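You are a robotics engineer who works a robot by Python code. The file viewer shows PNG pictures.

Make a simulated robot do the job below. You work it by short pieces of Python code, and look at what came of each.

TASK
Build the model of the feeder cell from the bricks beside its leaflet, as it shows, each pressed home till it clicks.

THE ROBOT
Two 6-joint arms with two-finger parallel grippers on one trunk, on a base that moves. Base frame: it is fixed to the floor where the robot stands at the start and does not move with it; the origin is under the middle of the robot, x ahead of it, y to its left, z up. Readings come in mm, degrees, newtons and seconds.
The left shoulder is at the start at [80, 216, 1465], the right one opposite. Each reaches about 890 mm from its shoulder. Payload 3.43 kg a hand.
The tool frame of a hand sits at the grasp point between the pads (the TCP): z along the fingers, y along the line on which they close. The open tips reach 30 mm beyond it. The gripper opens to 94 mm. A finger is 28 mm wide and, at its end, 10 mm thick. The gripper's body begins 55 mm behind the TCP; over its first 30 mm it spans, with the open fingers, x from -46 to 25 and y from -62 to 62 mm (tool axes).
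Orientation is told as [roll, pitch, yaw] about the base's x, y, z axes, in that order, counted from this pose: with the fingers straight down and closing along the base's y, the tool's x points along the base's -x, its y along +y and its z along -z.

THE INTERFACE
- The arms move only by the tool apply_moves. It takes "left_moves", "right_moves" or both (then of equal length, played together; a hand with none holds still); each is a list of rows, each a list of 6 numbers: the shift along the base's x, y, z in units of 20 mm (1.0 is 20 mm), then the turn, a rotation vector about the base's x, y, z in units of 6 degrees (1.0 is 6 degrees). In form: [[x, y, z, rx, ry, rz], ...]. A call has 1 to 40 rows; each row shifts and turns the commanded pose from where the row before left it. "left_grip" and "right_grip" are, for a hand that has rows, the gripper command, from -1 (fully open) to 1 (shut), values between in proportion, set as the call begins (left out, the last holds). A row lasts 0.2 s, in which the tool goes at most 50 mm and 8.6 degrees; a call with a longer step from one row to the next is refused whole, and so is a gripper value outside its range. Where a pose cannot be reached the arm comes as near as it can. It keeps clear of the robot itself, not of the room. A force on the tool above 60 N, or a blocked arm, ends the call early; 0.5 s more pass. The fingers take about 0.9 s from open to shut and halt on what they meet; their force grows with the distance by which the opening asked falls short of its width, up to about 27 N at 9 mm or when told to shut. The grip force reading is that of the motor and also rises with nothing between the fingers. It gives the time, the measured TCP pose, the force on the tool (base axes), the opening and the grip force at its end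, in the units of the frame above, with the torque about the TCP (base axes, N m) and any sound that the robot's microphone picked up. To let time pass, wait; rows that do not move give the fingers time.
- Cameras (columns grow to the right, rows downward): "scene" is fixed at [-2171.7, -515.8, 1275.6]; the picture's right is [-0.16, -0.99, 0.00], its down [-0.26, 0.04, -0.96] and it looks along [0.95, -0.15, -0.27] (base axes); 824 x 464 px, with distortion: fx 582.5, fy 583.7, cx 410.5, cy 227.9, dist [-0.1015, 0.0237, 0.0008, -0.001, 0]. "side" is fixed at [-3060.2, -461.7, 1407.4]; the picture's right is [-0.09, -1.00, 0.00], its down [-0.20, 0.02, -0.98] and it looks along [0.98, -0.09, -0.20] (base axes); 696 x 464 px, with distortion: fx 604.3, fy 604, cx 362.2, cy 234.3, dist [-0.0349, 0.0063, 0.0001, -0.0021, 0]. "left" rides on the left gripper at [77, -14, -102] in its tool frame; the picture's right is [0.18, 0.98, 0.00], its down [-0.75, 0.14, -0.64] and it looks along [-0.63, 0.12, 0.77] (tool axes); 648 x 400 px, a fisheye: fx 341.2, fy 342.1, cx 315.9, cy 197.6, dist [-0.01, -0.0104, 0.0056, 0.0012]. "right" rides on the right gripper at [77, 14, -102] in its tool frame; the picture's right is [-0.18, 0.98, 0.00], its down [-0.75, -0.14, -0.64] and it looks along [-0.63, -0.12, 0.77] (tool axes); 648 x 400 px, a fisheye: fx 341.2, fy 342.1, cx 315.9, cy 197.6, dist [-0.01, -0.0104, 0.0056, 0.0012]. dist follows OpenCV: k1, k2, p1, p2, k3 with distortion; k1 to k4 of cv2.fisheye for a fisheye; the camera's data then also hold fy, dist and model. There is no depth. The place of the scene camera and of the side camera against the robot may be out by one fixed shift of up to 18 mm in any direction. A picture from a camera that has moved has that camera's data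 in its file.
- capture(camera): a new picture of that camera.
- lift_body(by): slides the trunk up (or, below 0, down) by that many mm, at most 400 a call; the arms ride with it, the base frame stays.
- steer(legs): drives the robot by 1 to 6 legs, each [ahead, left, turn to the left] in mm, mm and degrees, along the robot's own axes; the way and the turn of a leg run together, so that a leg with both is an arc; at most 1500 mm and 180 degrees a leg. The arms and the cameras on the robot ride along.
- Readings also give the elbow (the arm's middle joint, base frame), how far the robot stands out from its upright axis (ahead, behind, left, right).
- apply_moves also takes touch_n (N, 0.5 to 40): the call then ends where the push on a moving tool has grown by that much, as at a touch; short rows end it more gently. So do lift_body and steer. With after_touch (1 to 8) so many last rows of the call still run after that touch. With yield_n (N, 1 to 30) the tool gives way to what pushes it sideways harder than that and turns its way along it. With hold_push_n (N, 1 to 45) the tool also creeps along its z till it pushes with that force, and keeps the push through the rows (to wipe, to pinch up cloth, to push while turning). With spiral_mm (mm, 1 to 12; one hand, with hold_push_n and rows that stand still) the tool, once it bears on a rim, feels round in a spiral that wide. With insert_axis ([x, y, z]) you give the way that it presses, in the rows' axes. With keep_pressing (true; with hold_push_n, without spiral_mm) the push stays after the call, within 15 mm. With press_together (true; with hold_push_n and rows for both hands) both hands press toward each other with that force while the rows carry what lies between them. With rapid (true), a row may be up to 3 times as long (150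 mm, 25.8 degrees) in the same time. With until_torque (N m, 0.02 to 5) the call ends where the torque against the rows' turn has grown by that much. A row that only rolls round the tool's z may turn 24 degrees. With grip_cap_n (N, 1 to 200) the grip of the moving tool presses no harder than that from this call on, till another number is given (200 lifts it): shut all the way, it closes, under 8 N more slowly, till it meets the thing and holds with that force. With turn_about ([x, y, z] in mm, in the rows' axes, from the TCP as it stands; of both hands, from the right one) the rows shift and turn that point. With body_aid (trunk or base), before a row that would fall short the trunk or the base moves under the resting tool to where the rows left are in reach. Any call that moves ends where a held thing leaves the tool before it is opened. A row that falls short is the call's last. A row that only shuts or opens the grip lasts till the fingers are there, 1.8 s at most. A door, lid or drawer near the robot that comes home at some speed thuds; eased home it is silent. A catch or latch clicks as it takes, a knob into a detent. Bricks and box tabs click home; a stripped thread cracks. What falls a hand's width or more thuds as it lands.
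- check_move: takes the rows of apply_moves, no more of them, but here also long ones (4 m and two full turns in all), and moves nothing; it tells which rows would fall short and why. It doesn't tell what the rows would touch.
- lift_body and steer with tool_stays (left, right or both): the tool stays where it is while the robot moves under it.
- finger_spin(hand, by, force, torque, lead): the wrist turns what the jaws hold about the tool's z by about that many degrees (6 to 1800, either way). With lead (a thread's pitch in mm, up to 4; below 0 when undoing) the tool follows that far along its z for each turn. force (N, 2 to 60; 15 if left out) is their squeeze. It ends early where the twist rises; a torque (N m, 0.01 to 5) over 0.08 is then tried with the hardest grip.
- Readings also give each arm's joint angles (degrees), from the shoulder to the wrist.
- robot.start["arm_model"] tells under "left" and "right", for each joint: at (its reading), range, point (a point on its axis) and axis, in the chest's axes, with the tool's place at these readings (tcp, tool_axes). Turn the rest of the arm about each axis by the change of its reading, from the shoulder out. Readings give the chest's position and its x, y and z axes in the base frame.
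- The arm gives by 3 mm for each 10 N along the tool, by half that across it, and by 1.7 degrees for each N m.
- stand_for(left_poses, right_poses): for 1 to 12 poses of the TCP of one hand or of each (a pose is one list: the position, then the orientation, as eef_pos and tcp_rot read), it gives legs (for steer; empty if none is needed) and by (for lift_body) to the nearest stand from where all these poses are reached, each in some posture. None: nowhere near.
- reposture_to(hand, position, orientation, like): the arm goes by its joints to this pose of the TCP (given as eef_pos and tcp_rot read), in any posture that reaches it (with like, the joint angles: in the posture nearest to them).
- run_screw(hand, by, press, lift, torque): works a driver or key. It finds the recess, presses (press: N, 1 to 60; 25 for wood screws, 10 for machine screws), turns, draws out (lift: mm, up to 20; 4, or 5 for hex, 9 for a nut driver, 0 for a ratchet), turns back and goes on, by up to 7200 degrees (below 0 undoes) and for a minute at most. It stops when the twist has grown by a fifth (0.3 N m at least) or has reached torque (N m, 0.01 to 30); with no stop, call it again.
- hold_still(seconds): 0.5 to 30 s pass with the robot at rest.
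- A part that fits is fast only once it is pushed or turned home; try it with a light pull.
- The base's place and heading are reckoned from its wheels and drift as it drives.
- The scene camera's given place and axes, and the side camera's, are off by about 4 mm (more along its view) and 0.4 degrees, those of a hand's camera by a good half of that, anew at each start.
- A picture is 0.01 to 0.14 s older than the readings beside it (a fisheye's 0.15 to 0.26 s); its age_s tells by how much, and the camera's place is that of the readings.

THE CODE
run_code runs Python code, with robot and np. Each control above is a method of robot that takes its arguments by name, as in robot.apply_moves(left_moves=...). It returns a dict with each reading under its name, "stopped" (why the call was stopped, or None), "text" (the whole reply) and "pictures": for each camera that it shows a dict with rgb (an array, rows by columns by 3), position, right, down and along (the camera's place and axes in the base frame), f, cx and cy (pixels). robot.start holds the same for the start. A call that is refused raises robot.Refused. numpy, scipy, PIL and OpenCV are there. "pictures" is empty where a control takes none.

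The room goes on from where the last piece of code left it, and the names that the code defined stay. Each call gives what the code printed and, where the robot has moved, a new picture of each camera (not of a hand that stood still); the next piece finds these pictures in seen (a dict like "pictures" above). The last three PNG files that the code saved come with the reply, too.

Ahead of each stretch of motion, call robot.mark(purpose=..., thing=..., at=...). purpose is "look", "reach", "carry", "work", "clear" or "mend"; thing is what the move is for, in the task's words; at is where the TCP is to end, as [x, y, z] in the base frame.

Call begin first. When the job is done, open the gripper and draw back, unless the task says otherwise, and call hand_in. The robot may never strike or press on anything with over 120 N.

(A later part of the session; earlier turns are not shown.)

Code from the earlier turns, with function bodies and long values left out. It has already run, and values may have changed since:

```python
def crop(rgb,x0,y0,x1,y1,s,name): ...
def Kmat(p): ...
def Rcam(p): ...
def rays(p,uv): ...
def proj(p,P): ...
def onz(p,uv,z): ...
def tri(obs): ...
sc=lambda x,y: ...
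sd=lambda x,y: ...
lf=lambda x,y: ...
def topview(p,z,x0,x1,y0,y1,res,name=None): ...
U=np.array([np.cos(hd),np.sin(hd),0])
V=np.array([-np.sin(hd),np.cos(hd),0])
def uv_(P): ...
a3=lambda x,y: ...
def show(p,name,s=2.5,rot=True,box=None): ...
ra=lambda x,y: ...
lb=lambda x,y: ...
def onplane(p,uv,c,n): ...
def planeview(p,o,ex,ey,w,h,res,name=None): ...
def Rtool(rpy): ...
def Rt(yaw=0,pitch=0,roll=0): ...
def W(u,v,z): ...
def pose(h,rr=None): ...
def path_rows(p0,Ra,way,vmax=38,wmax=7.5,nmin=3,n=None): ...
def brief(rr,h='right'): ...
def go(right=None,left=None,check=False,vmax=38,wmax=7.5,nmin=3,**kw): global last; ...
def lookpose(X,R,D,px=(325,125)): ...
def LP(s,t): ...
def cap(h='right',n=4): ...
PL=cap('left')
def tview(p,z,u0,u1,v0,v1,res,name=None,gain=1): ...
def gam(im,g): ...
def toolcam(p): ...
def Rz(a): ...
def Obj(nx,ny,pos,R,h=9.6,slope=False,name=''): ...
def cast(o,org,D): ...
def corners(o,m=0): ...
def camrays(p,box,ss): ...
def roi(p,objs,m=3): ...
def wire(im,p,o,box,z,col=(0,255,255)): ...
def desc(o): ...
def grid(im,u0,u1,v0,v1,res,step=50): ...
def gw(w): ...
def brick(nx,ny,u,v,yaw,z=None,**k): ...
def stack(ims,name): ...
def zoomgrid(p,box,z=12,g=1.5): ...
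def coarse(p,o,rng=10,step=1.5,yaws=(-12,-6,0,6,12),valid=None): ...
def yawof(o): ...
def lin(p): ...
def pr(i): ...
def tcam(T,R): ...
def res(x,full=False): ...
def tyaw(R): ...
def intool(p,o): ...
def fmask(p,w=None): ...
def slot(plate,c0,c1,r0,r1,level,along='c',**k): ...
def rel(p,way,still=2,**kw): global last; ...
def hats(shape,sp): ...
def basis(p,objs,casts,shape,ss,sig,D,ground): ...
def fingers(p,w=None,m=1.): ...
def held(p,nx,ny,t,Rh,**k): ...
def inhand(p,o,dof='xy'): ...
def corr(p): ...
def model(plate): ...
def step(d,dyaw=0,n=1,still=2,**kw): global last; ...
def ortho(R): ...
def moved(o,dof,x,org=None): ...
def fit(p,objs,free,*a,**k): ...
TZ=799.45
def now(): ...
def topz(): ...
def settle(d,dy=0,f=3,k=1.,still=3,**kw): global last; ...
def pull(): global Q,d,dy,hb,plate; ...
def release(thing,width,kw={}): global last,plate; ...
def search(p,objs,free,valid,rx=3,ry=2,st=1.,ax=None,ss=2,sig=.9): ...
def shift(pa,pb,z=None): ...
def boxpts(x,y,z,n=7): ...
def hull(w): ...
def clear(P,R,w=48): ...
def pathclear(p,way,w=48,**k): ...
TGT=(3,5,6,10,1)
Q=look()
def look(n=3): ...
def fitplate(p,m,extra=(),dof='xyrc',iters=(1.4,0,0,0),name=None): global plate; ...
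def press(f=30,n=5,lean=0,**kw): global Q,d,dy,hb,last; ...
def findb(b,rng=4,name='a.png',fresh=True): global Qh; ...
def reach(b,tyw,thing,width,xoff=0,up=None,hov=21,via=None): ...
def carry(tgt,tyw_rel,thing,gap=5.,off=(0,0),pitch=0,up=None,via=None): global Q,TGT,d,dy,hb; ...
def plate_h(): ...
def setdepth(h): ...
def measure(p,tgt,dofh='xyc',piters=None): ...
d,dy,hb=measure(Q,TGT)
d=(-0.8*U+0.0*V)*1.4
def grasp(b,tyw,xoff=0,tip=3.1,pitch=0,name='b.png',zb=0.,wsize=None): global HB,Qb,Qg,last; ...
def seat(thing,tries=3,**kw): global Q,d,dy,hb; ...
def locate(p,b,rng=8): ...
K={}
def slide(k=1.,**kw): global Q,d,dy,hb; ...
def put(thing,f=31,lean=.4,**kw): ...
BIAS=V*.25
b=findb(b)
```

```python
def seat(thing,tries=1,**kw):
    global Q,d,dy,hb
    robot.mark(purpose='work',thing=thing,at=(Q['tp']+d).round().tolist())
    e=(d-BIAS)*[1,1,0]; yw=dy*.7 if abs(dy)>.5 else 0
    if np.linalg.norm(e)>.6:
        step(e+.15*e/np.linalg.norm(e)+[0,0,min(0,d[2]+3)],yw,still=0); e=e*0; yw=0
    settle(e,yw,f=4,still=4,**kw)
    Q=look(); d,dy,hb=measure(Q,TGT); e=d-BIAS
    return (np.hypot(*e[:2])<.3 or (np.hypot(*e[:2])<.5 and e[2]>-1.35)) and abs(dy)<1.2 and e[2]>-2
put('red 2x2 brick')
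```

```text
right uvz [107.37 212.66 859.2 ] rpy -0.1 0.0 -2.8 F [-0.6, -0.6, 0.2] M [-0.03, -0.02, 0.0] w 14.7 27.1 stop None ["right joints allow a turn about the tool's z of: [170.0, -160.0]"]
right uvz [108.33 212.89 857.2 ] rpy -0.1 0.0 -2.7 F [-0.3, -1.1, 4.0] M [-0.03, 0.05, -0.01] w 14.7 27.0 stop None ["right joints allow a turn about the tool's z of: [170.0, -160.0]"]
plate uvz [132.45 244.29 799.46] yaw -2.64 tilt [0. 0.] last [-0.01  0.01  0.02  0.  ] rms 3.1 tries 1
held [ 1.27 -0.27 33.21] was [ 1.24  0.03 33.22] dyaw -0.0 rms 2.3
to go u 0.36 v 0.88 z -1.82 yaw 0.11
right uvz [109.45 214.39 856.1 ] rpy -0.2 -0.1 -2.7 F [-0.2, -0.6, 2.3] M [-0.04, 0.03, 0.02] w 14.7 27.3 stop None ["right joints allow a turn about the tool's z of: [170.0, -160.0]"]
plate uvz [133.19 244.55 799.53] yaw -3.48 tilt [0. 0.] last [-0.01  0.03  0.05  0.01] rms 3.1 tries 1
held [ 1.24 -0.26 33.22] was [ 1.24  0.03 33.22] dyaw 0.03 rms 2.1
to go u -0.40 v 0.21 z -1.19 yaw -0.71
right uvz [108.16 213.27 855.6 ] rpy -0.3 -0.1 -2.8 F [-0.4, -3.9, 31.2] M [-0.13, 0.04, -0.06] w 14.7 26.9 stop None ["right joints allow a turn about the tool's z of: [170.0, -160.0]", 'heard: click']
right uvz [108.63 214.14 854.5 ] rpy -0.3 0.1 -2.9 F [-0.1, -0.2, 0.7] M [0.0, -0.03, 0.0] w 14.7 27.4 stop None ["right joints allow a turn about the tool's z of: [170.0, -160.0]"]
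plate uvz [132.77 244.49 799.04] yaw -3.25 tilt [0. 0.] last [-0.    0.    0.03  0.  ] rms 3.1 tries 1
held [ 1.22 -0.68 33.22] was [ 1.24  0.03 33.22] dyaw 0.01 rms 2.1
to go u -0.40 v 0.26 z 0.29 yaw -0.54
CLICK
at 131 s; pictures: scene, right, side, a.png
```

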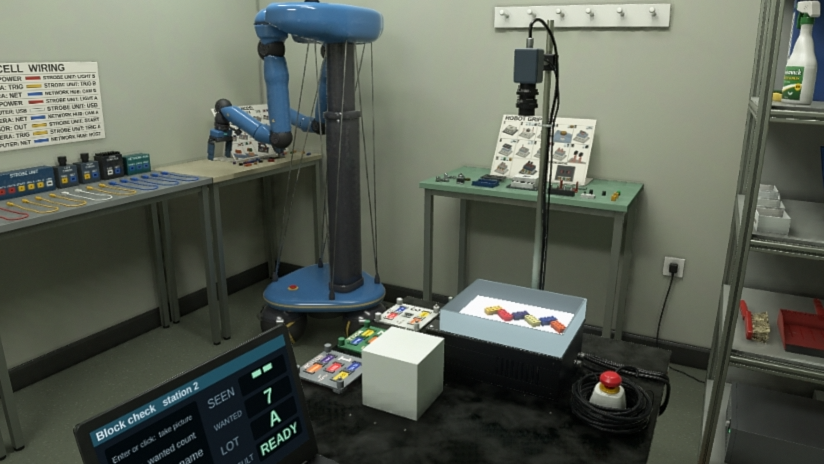

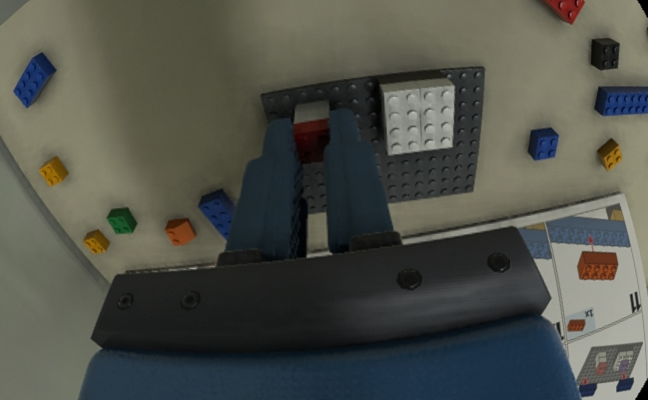

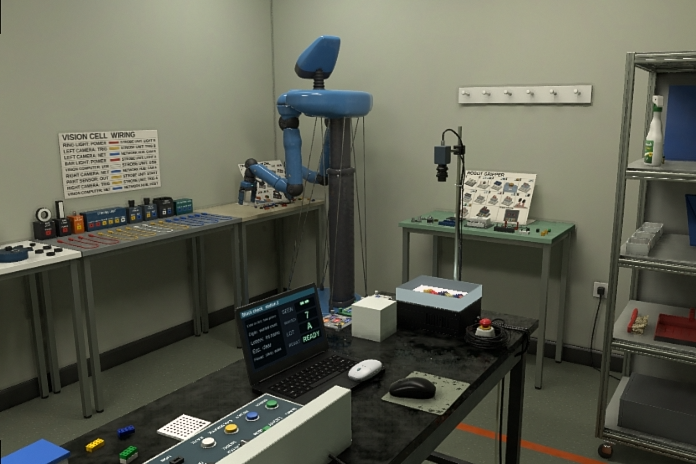

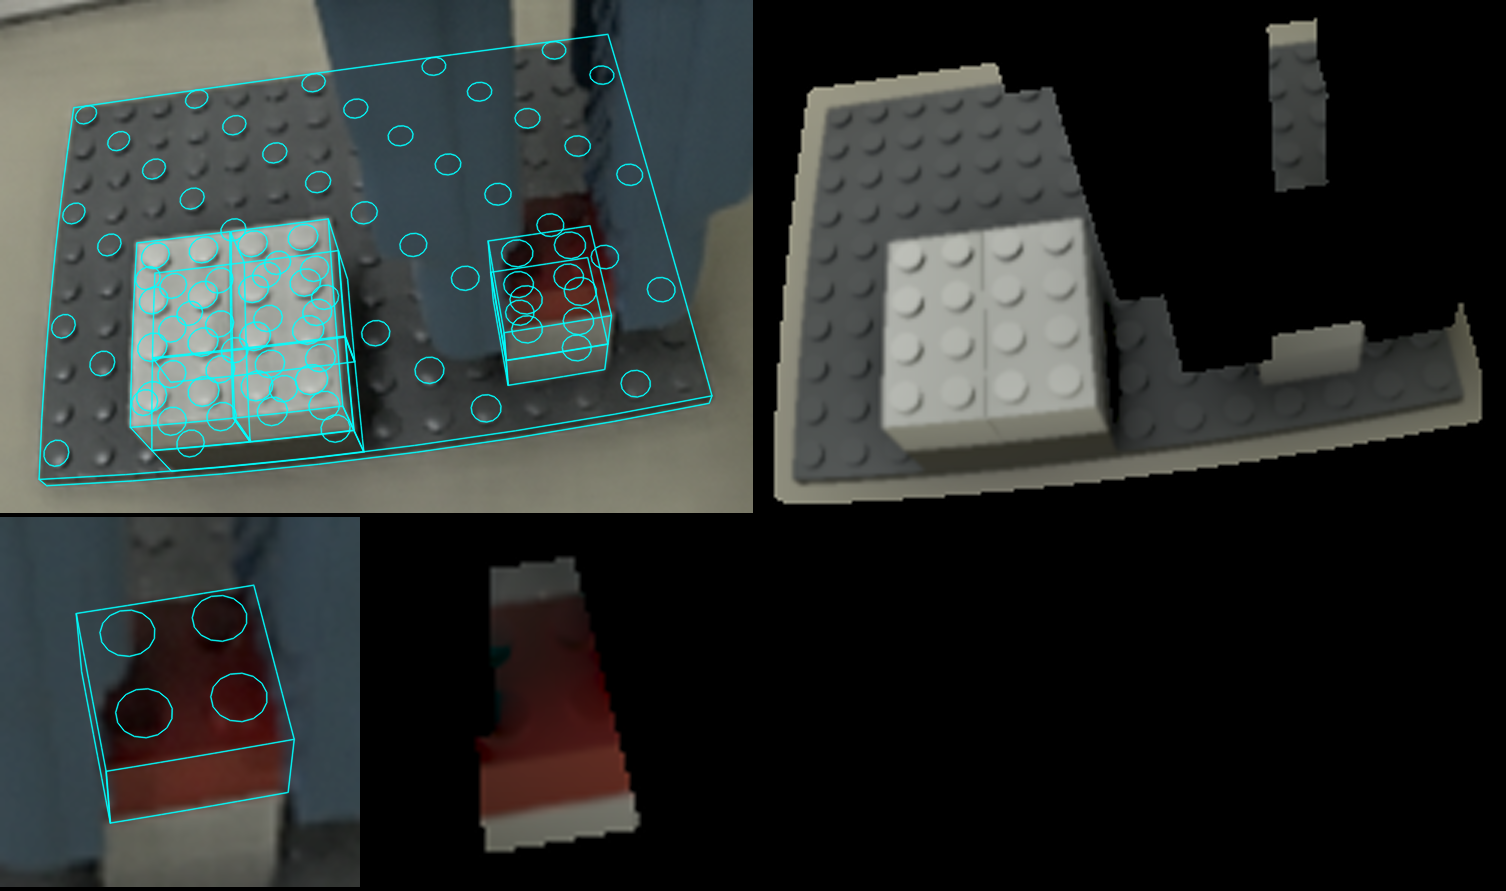

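```python
def seat(thing,tries=1,**kw):
    global Q,d,dy,hb
    robot.mark(purpose='work',thing=thing,at=(Q['tp']+d).round().tolist())
    e=(d-BIAS)*[1,1,0]; yw=dy*.7 if abs(dy)>.5 else 0
    if np.linalg.norm(e)>.6:
        step(e*.9+[0,0,min(0,d[2]+3)],yw,still=0); e=e*0; yw=0
    settle(e,yw,f=4,still=4,**kw)
    Q=look(); d,dy,hb=measure(Q,TGT); e=d-BIAS
    return (np.hypot(*e[:2])<.3 or (np.hypot(*e[:2])<.5 and e[2]>-1.35)) and abs(dy)<1.2 and e[2]>-2
for nm,b_ in dict(purple=brick(2,2,165,488,45),k1=brick(2,2,111,500,-3),orange=brick(4,2,68,497,-7),y3=brick(2,2,70,442,44),y4=brick(2,2,156,412,35)).items():
    o,i=fit(PL,[coarse(PL,b_,6)],[0],'xyc',iters=(2,1.4,1,0,0)); K[nm]=o[0]; print(nm,desc(o[0]),round(i['rms'],1))
off=W(76,443.6,TZ)-K['y3']['pos']; print(off@U,off@V)
for nm in('purple','k1','orange','y3','y4'): K[nm]['pos']=K[nm]['pos']+off
if pull():
    release('red 2x2 brick',26)
    b=K['purple']; ty=(yawof(b)+45)%90-45; print(ty)
    reach(b,ty,'purple 2x2 brick',32,xoff=2)
    b=findb(b,5)
```

```text
purple uvz [167.45 487.35 799.45] yaw 44.07 tilt [0. 0.] 2.1
k1 uvz [112.73 499.98 799.45] yaw -4.67 tilt [0. 0.] 1.8
orange uvz [ 68.92 497.85 799.45] yaw -10.77 tilt [0. 0.] 2.7
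y3 uvz [ 71.6  441.56 799.45] yaw 43.57 tilt [0. 0.] 2.1
y4 uvz [159.73 410.69 799.45] yaw 34.82 tilt [0. 0.] 2.3
4.395022844550173 2.035721124138636
right uvz [108.22 213.69 856.  ] rpy -0.3 0.1 -2.9 F [-0.2, -0.4, -0.1] M [0.0, -0.02, -0.03] w 14.7 27.5 stop None ["right joints allow a turn about the tool's z of: [170.0, -160.0]"]
plate uvz [131.86 244.14 800.92] yaw -3.33 tilt [0. 0.] last [ 0.01 -0.   -0.01  0.  ] rms 3.1 tries 1
held [ 1.21 -0.56 33.22] was [ 1.24  0.03 33.22] dyaw 0.01 rms 2.1
to go u -0.38 v 0.31 z 0.18 yaw -0.53
holds [-0.02  0.05 -0.11]
right uvz [107.74 214.46 855.9 ] rpy -0.3 0.1 -2.9 F [-0.1, -0.2, 0.4] M [0.0, -0.01, 0.01] w 14.7 27.0 stop None ["right joints allow a turn about the tool's z of: [170.0, -160.0]"]
right uvz [108.1  214.49 855.6 ] rpy -0.3 0.1 -2.9 F [0.0, -0.4, 0.1] M [-0.02, 0.03, -0.02] w 25.6 0.1 stop None ["right joints allow a turn about the tool's z of: [170.0, -160.0]"]
44.06717110993745
right uvz [172.31 490.85 852.2 ] rpy 0.4 -0.3 44.1 F [1.1, 0.5, -0.3] M [0.0, 0.02, -0.01] w 31.5 0.1 stop None ["right joints allow a turn about the tool's z of: [190.0, -150.0]"]
brick uvz [173.77 488.2  799.45] yaw 44.86 tilt [0. 0.] | free depth uvz [174.23 488.5  798.31] yaw 44.76 tilt [0. 0.] rms 2.1 tp [173.56 490.63 852.49]
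at 136 s; pictures: scene, right, side, a.png
```

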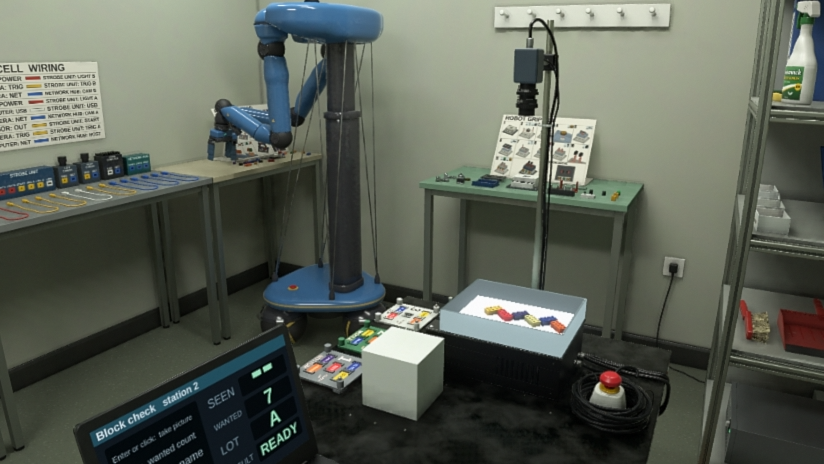

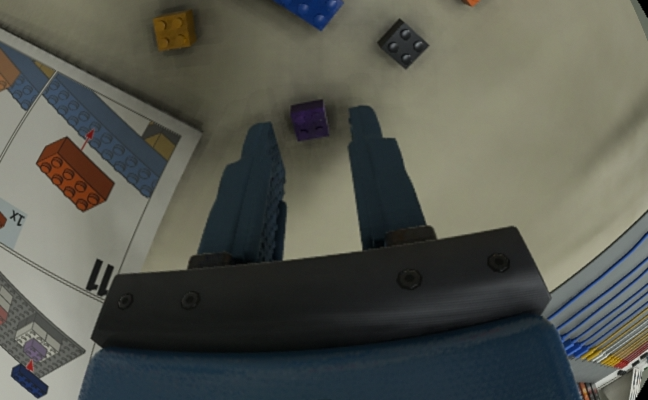

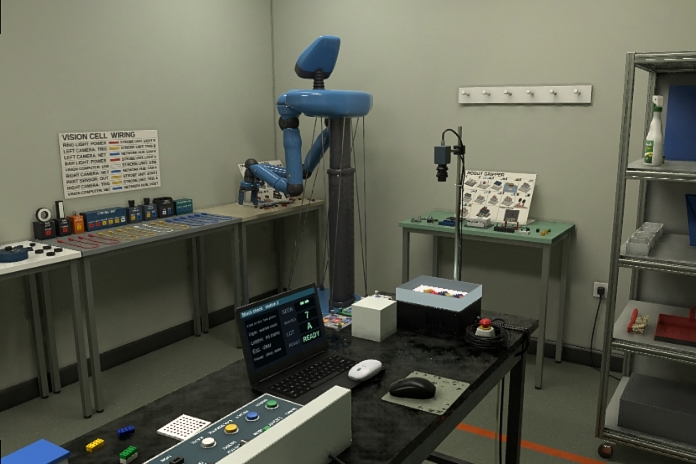

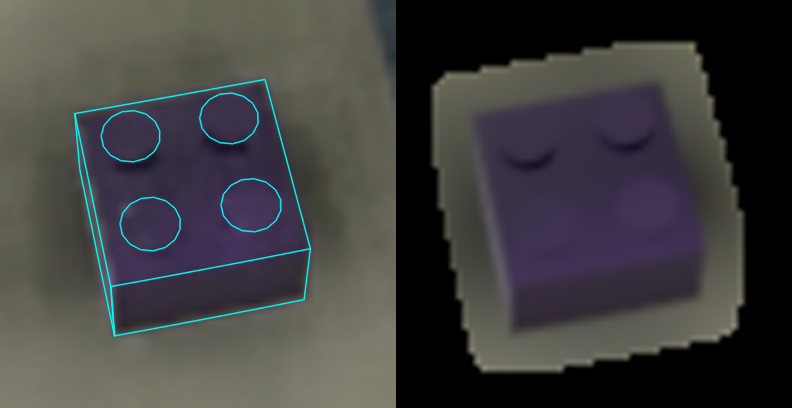

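```python
print(clear(b['pos']+[0,0,33],Rt(yawof(b)),32))
K['k1']=locate(Qh,K['k1'],4); K['y4']=locate(Qh,K['y4'],4)
grasp(b,yawof(b),xoff=2,zb=-1.)
BIAS=V*.2-U*.1
carry((4,6,7,9,2),0,'purple 2x2 brick',gap=4.5)
```

```text
(15.137184935252192, 473.5053449965273)
uvz [117.85 500.69 799.45] yaw -4.15 tilt [0. 0.] rms 2.4
uvz [165.6  410.9  799.45] yaw 34.91 tilt [0. 0.] rms 2.4
right uvz [174.51 489.14 832.4 ] rpy 0.2 0.3 44.9 F [0.7, 0.6, -0.2] M [-0.02, -0.01, 0.02] w 31.5 0.1 stop None ["right joints allow a turn about the tool's z of: [190.0, -150.0]"]
before closing [ 1.31 -0.34 33.74] dyaw -0.63 rms 2.2
right uvz [174.81 489.24 832.8 ] rpy 0.2 0.3 44.9 F [-0.3, 0.0, -0.8] M [0.02, 0.01, -0.02] w 15.3 26.7 stop None ["right joints allow a turn about the tool's z of: [190.0, -150.0]"]
heights [32.75 33.18] by size 33.65 dz -0.08 expected [ 1.76  0.   32.92] in hand [ 1.3   0.27 32.92] dyaw -0.33 sd [0.11 0.03 0.33] rms 1.8
right uvz [109.57 262.13 858.3 ] rpy -0.4 0.1 -3.5 F [-0.5, -0.7, 0.1] M [0.03, 0.02, -0.02] w 15.3 27.3 stop None ["right joints allow a turn about the tool's z of: [170.0, -170.0]"]
plate uvz [131.46 244.47 799.23] yaw -3.12 tilt [0. 0.] last [-0.   -0.    0.01  0.01] rms 2.3 tries 1
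held [ 1.41 -0.43 32.93] was [ 1.3   0.27 32.92] dyaw -0.05 rms 1.6
to go u 0.33 v 0.72 z -4.19 yaw 0.16
at 141 s; pictures: scene, right, side, b.png, a.png
```

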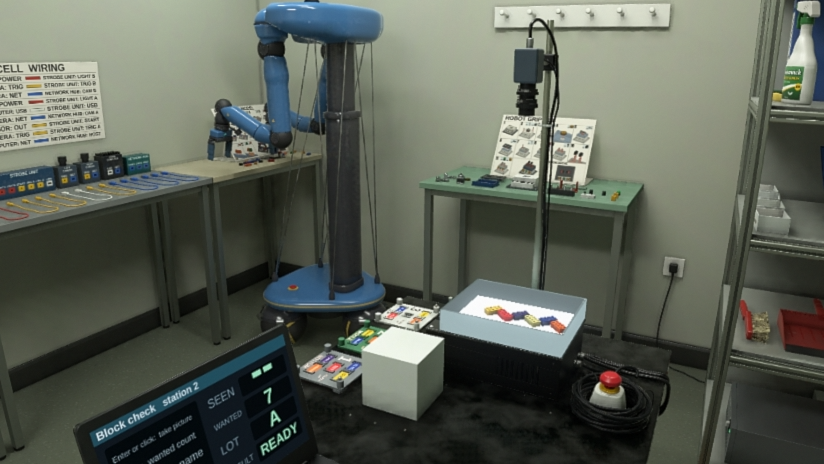

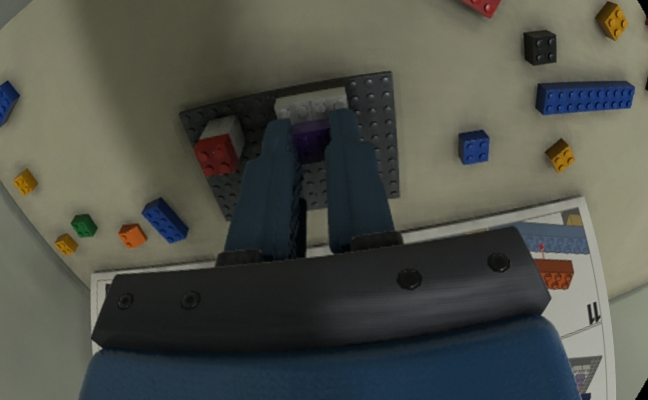

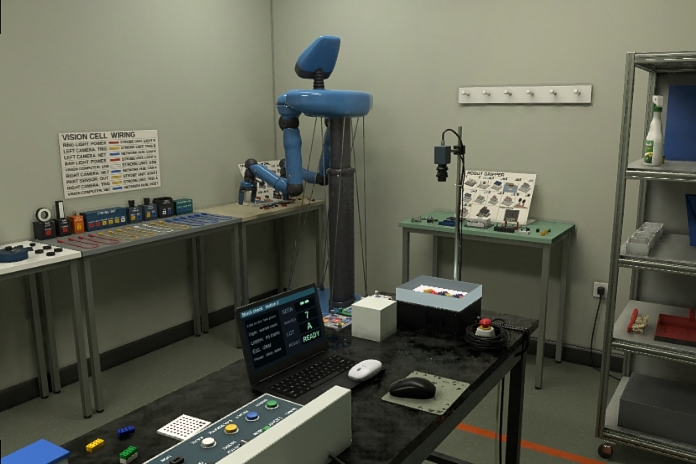

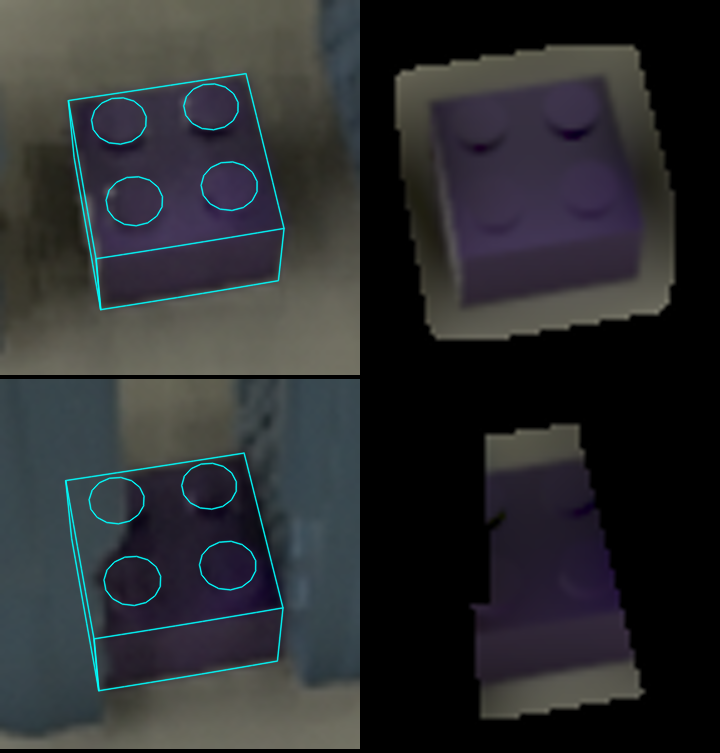

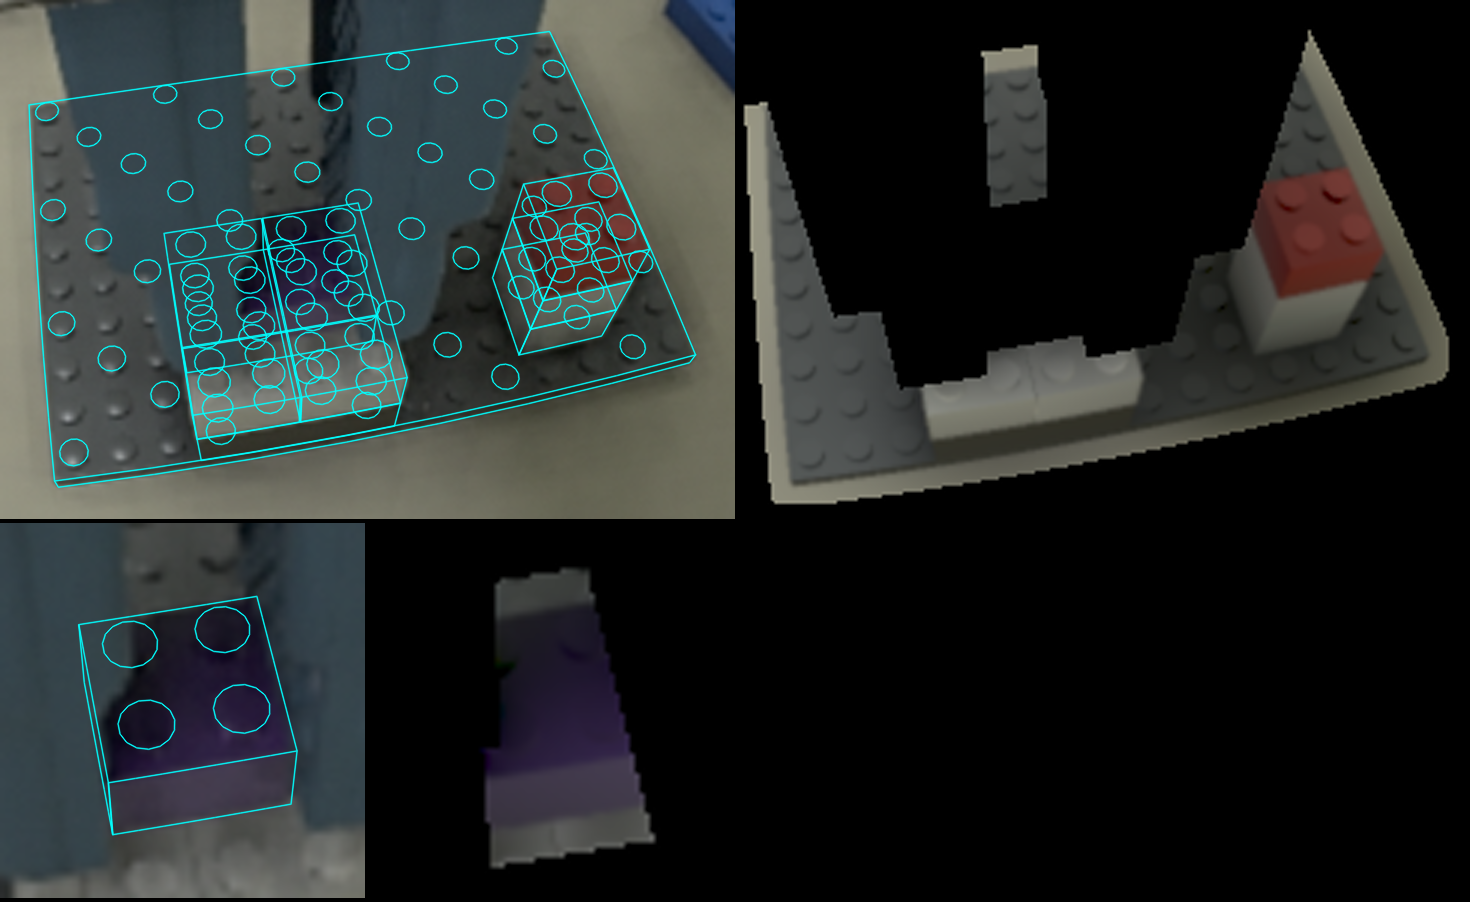

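```python
BIAS=V*.15-U*.2
put('purple 2x2 brick')
```

```text
right uvz [111.05 260.88 857.7 ] rpy -0.2 0.0 -3.3 F [-0.5, -0.1, 0.3] M [-0.01, 0.0, 0.03] w 15.3 27.2 stop None ["right joints allow a turn about the tool's z of: [170.0, -170.0]"]
right uvz [110.69 260.85 855.7 ] rpy -0.2 -0.1 -3.3 F [-0.3, 0.1, 3.0] M [-0.01, 0.02, 0.03] w 15.3 26.9 stop None ["right joints allow a turn about the tool's z of: [170.0, -170.0]"]
plate uvz [132.41 243.53 799.73] yaw -3.20 tilt [0. 0.] last [ 0.01  0.   -0.02 -0.  ] rms 2.2 tries 1
held [ 1.36 -0.39 32.93] was [ 1.3   0.27 32.92] dyaw 0.04 rms 1.7
to go u 0.34 v -0.19 z -1.00 yaw 0.11
right uvz [111.78 261.57 855.4 ] rpy -0.5 0.0 -3.3 F [0.3, -0.7, 2.9] M [-0.03, 0.03, 0.03] w 15.3 26.9 stop None ["right joints allow a turn about the tool's z of: [170.0, -170.0]"]
plate uvz [132.56 243.72 799.99] yaw -3.27 tilt [0. 0.] last [ 0.01  0.   -0.02  0.01] rms 2.2 tries 1
held [ 1.33 -0.22 32.93] was [ 1.3   0.27 32.92] dyaw 0.12 rms 1.7
to go u -0.49 v 0.05 z -0.41 yaw -0.01
right uvz [112.95 260.7  853.9 ] rpy -0.2 -0.2 -3.4 F [-0.8, -3.8, 29.1] M [-0.09, 0.24, -0.01] w 15.3 27.2 stop None ["right joints allow a turn about the tool's z of: [170.0, -170.0]", 'heard: click']
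right uvz [113.31 260.73 854.1 ] rpy -0.3 -0.1 -3.3 F [-0.5, 0.0, 1.2] M [0.0, 0.02, 0.02] w 15.3 26.9 stop None ["right joints allow a turn about the tool's z of: [170.0, -170.0]"]
plate uvz [133.65 243.34 799.24] yaw -3.21 tilt [0. 0.] last [ 0.01  0.   -0.04 -0.  ] rms 2.1 tries 1
held [ 1.51 -0.08 32.93] was [ 1.3   0.27 32.92] dyaw -0.15 rms 1.7
to go u -0.30 v -0.03 z 0.74 yaw 0.07
CLICK
at 147 s; pictures: scene, right, side, a.png
```

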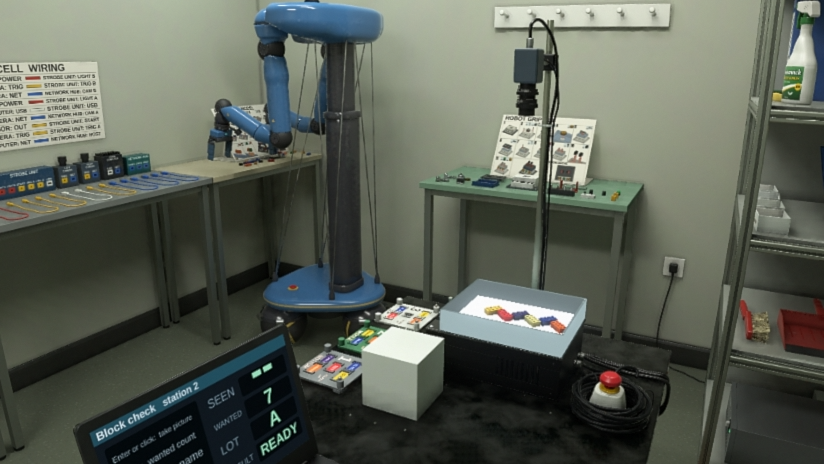

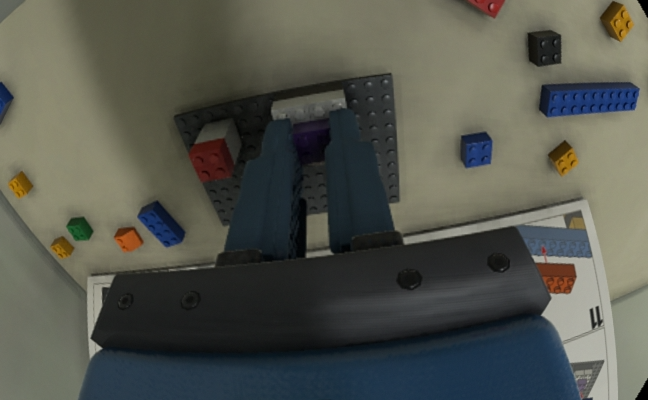

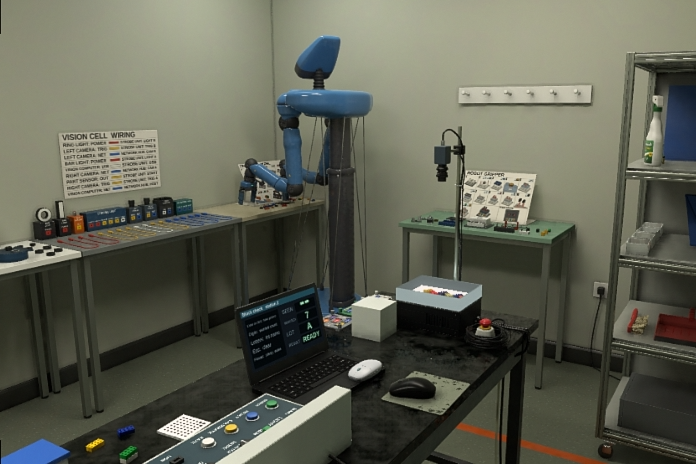

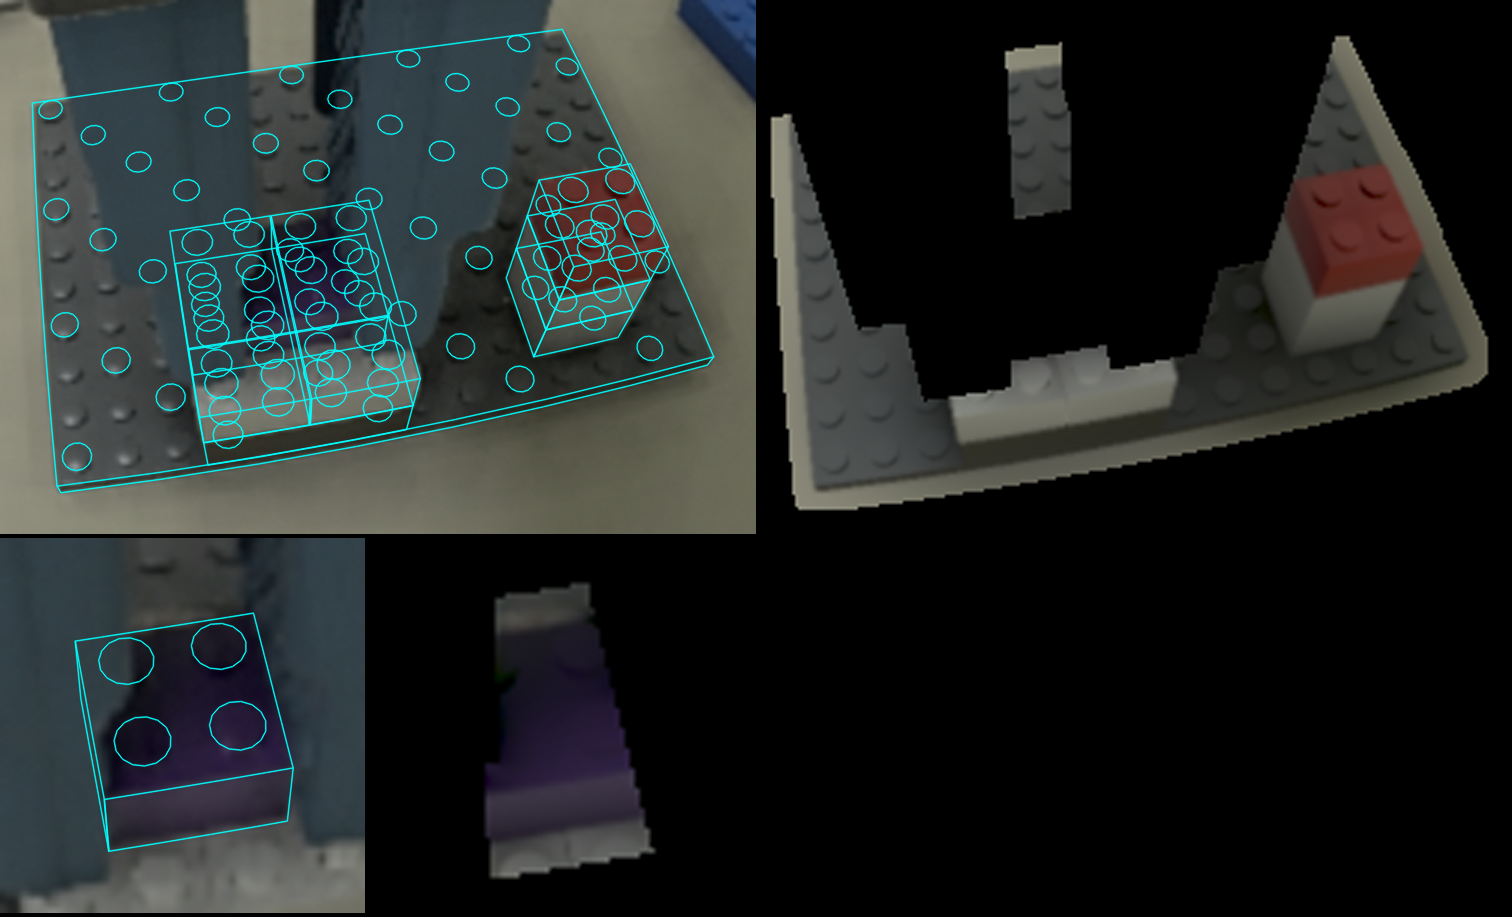

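```python
K['blueA']=locate(Q,brick(4,2,156,143,100),6); K['slope']=locate(Q,brick(2,2,163,105,-3,slope=True),6)
K['k2']=locate(Q,brick(2,2,91.3,387.2,3.8),4); K['beam']=locate(Q,brick(10,2,124,430,-1.5),6); K['y3']=locate(Q,K['y3'],3)
b=K['blueA']; ty=yawof(b)-180; print(clear(b['pos']+[0,0,33],Rt(ty),44))
release('purple 2x2 brick',26)
reach(b,ty,'first blue 2x4 brick',43)
b=findb(b)
```

```text
uvz [157.37 144.14 799.45] yaw 100.18 tilt [0. 0.] rms 2.1
uvz [165.14 107.01 799.45] yaw -6.55 tilt [0. 0.] rms 3.3
uvz [ 91.67 385.29 799.45] yaw 3.74 tilt [0. 0.] rms 2.3
uvz [124.31 427.16 799.45] yaw -2.38 tilt [0. 0.] rms 3.0
uvz [ 76.43 441.23 799.45] yaw 43.34 tilt [0. 0.] rms 2.8
(3.1492785548132356, 153.9663150346752)
right uvz [113.44 260.57 854.  ] rpy -0.2 -0.1 -3.3 F [-0.4, -0.9, 3.3] M [-0.01, 0.02, 0.01] w 26.3 0.1 stop None ["right joints allow a turn about the tool's z of: [170.0, -170.0]"]
right uvz [155.48 143.55 852.8 ] rpy 0.0 -0.1 -79.7 F [0.2, -1.3, -0.7] M [-0.01, 0.0, -0.03] w 43.2 0.1 stop None ["right joints allow a turn about the tool's z of: [100.0, -230.0]"]
brick uvz [157.38 143.83 799.45] yaw 99.84 tilt [0. 0.] | free depth uvz [157.36 143.09 797.93] yaw 99.89 tilt [0. 0.] rms 2.7 tp [155.88 143.66 853.31]
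at 150 s; pictures: scene, right, side, a.png
```

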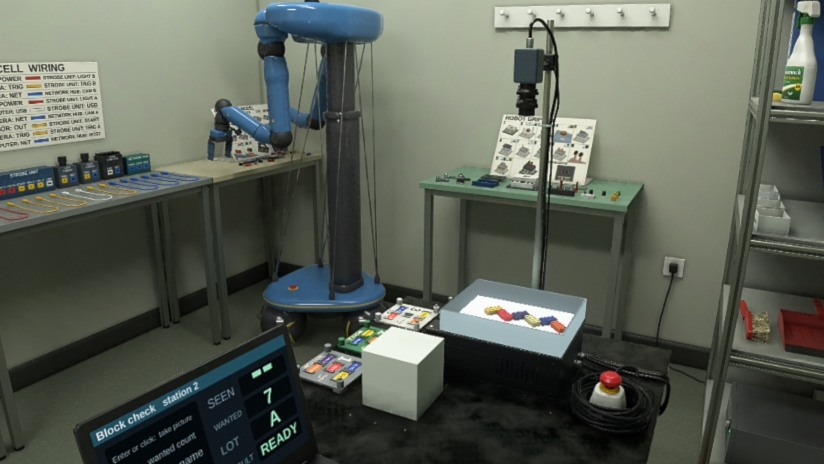

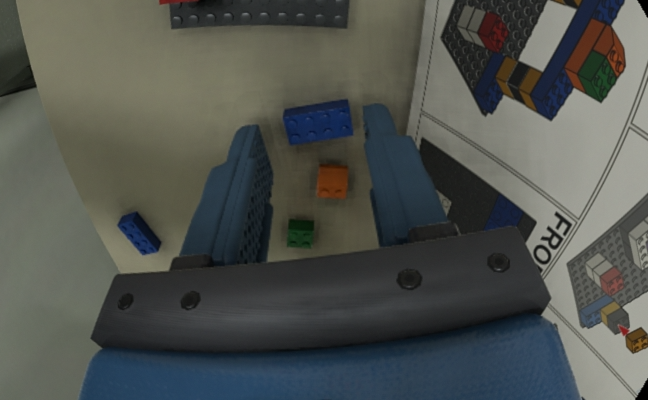

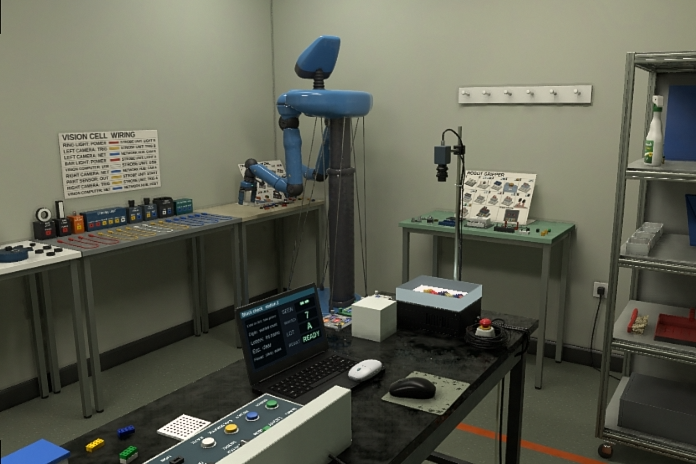

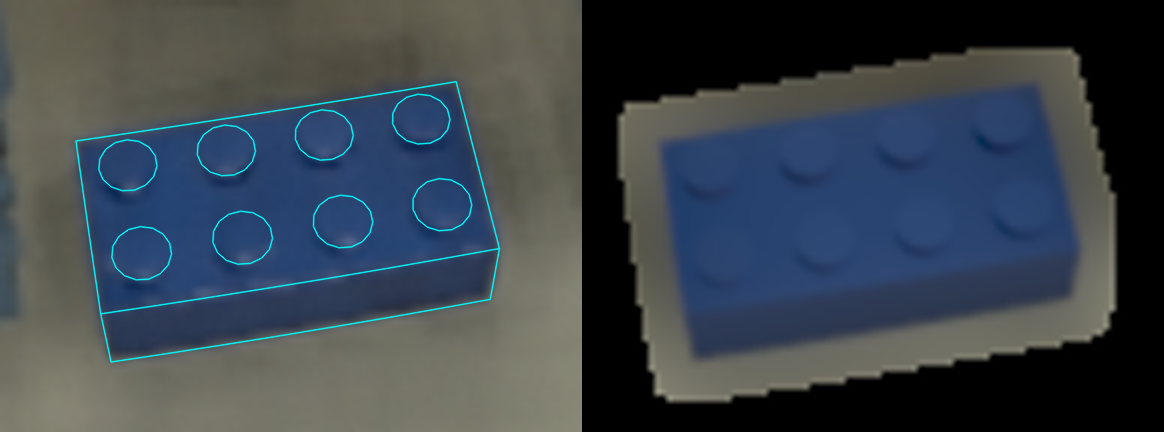

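```python
e=uv_(onz(Qh,[(416,70),(411,110)],TZ+2)); print(e)
def hull(w): return np.vstack([boxpts((-15,15),(-w/2-11,w/2+11),(3,30)),boxpts((-16,16),(-w/2-18,w/2+18),(-55,3)),boxpts((-46,25),(-62,62),(-85,-55)),boxpts((-50,50),(-62,62),(-135,-85)),boxpts((50,105),(-15,45),(-130,-80)),boxpts((-48,48),(-48,48),(-250,-135))])
print(clear(b['pos']+[0,0,33],Rt(yawof(b)-180),43))
K['slope']=locate(Qh,K['slope'],3); K['green']=locate(Qh,K['green'],3)
assert e[:,0].min()>197
grasp(b,yawof(b)-180,xoff=0,zb=-1.,tip=3.3,wsize=.3)
BIAS=np.zeros(3)
carry((10,14,1,3,0),0,'first blue 2x4 brick',gap=4.5)
```

```text
[[203.77 171.01 801.45]
 [203.92 149.63 801.45]]
(9.54676663546202, 153.96892502616905)
uvz [164.77 107.99 799.45] yaw -3.88 tilt [0. 0.] rms 3.9
uvz [145.71  66.44 799.45] yaw -6.70 tilt [0. 0.] rms 2.0
right uvz [157.48 144.72 831.4 ] rpy -0.1 0.1 -80.2 F [0.2, 0.1, 0.2] M [0.02, 0.02, 0.03] w 43.2 0.1 stop None ["right joints allow a turn about the tool's z of: [100.0, -230.0]"]
before closing [-0.68 -0.75 33.16] dyaw 0.04 rms 2.7
right uvz [157.68 144.62 831.4 ] rpy -0.1 0.1 -80.2 F [0.4, -1.0, 0.3] M [-0.03, 0.0, -0.01] w 31.1 26.6 stop None ["right joints allow a turn about the tool's z of: [100.0, -230.0]"]
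heights [31.37 32.66] by size 31.87 dz -1.29 expected [ 0.17  0.   31.67] in hand [-0.02 -0.12 31.67] dyaw 0.19 sd [0.03 0.04 0.15] rms 3.1
right uvz [155.75 203.54 840.3 ] rpy 0.5 -0.2 -3.4 F [0.3, -0.2, 0.0] M [0.01, -0.01, -0.03] w 31.1 27.4 stop None ["right joints allow a turn about the tool's z of: [170.0, -160.0]"]
plate uvz [133.79 244.26 799.41] yaw -3.66 tilt [0. 0.] last [-0.03  0.03  0.03 -0.02] rms 7.6 tries 3
held [-0.07  0.11 31.68] was [-0.02 -0.12 31.67] dyaw 0.09 rms 2.6
to go u -0.22 v -0.93 z -6.17 yaw -0.39
at 156 s; pictures: scene, right, side, b.png, a.png
```

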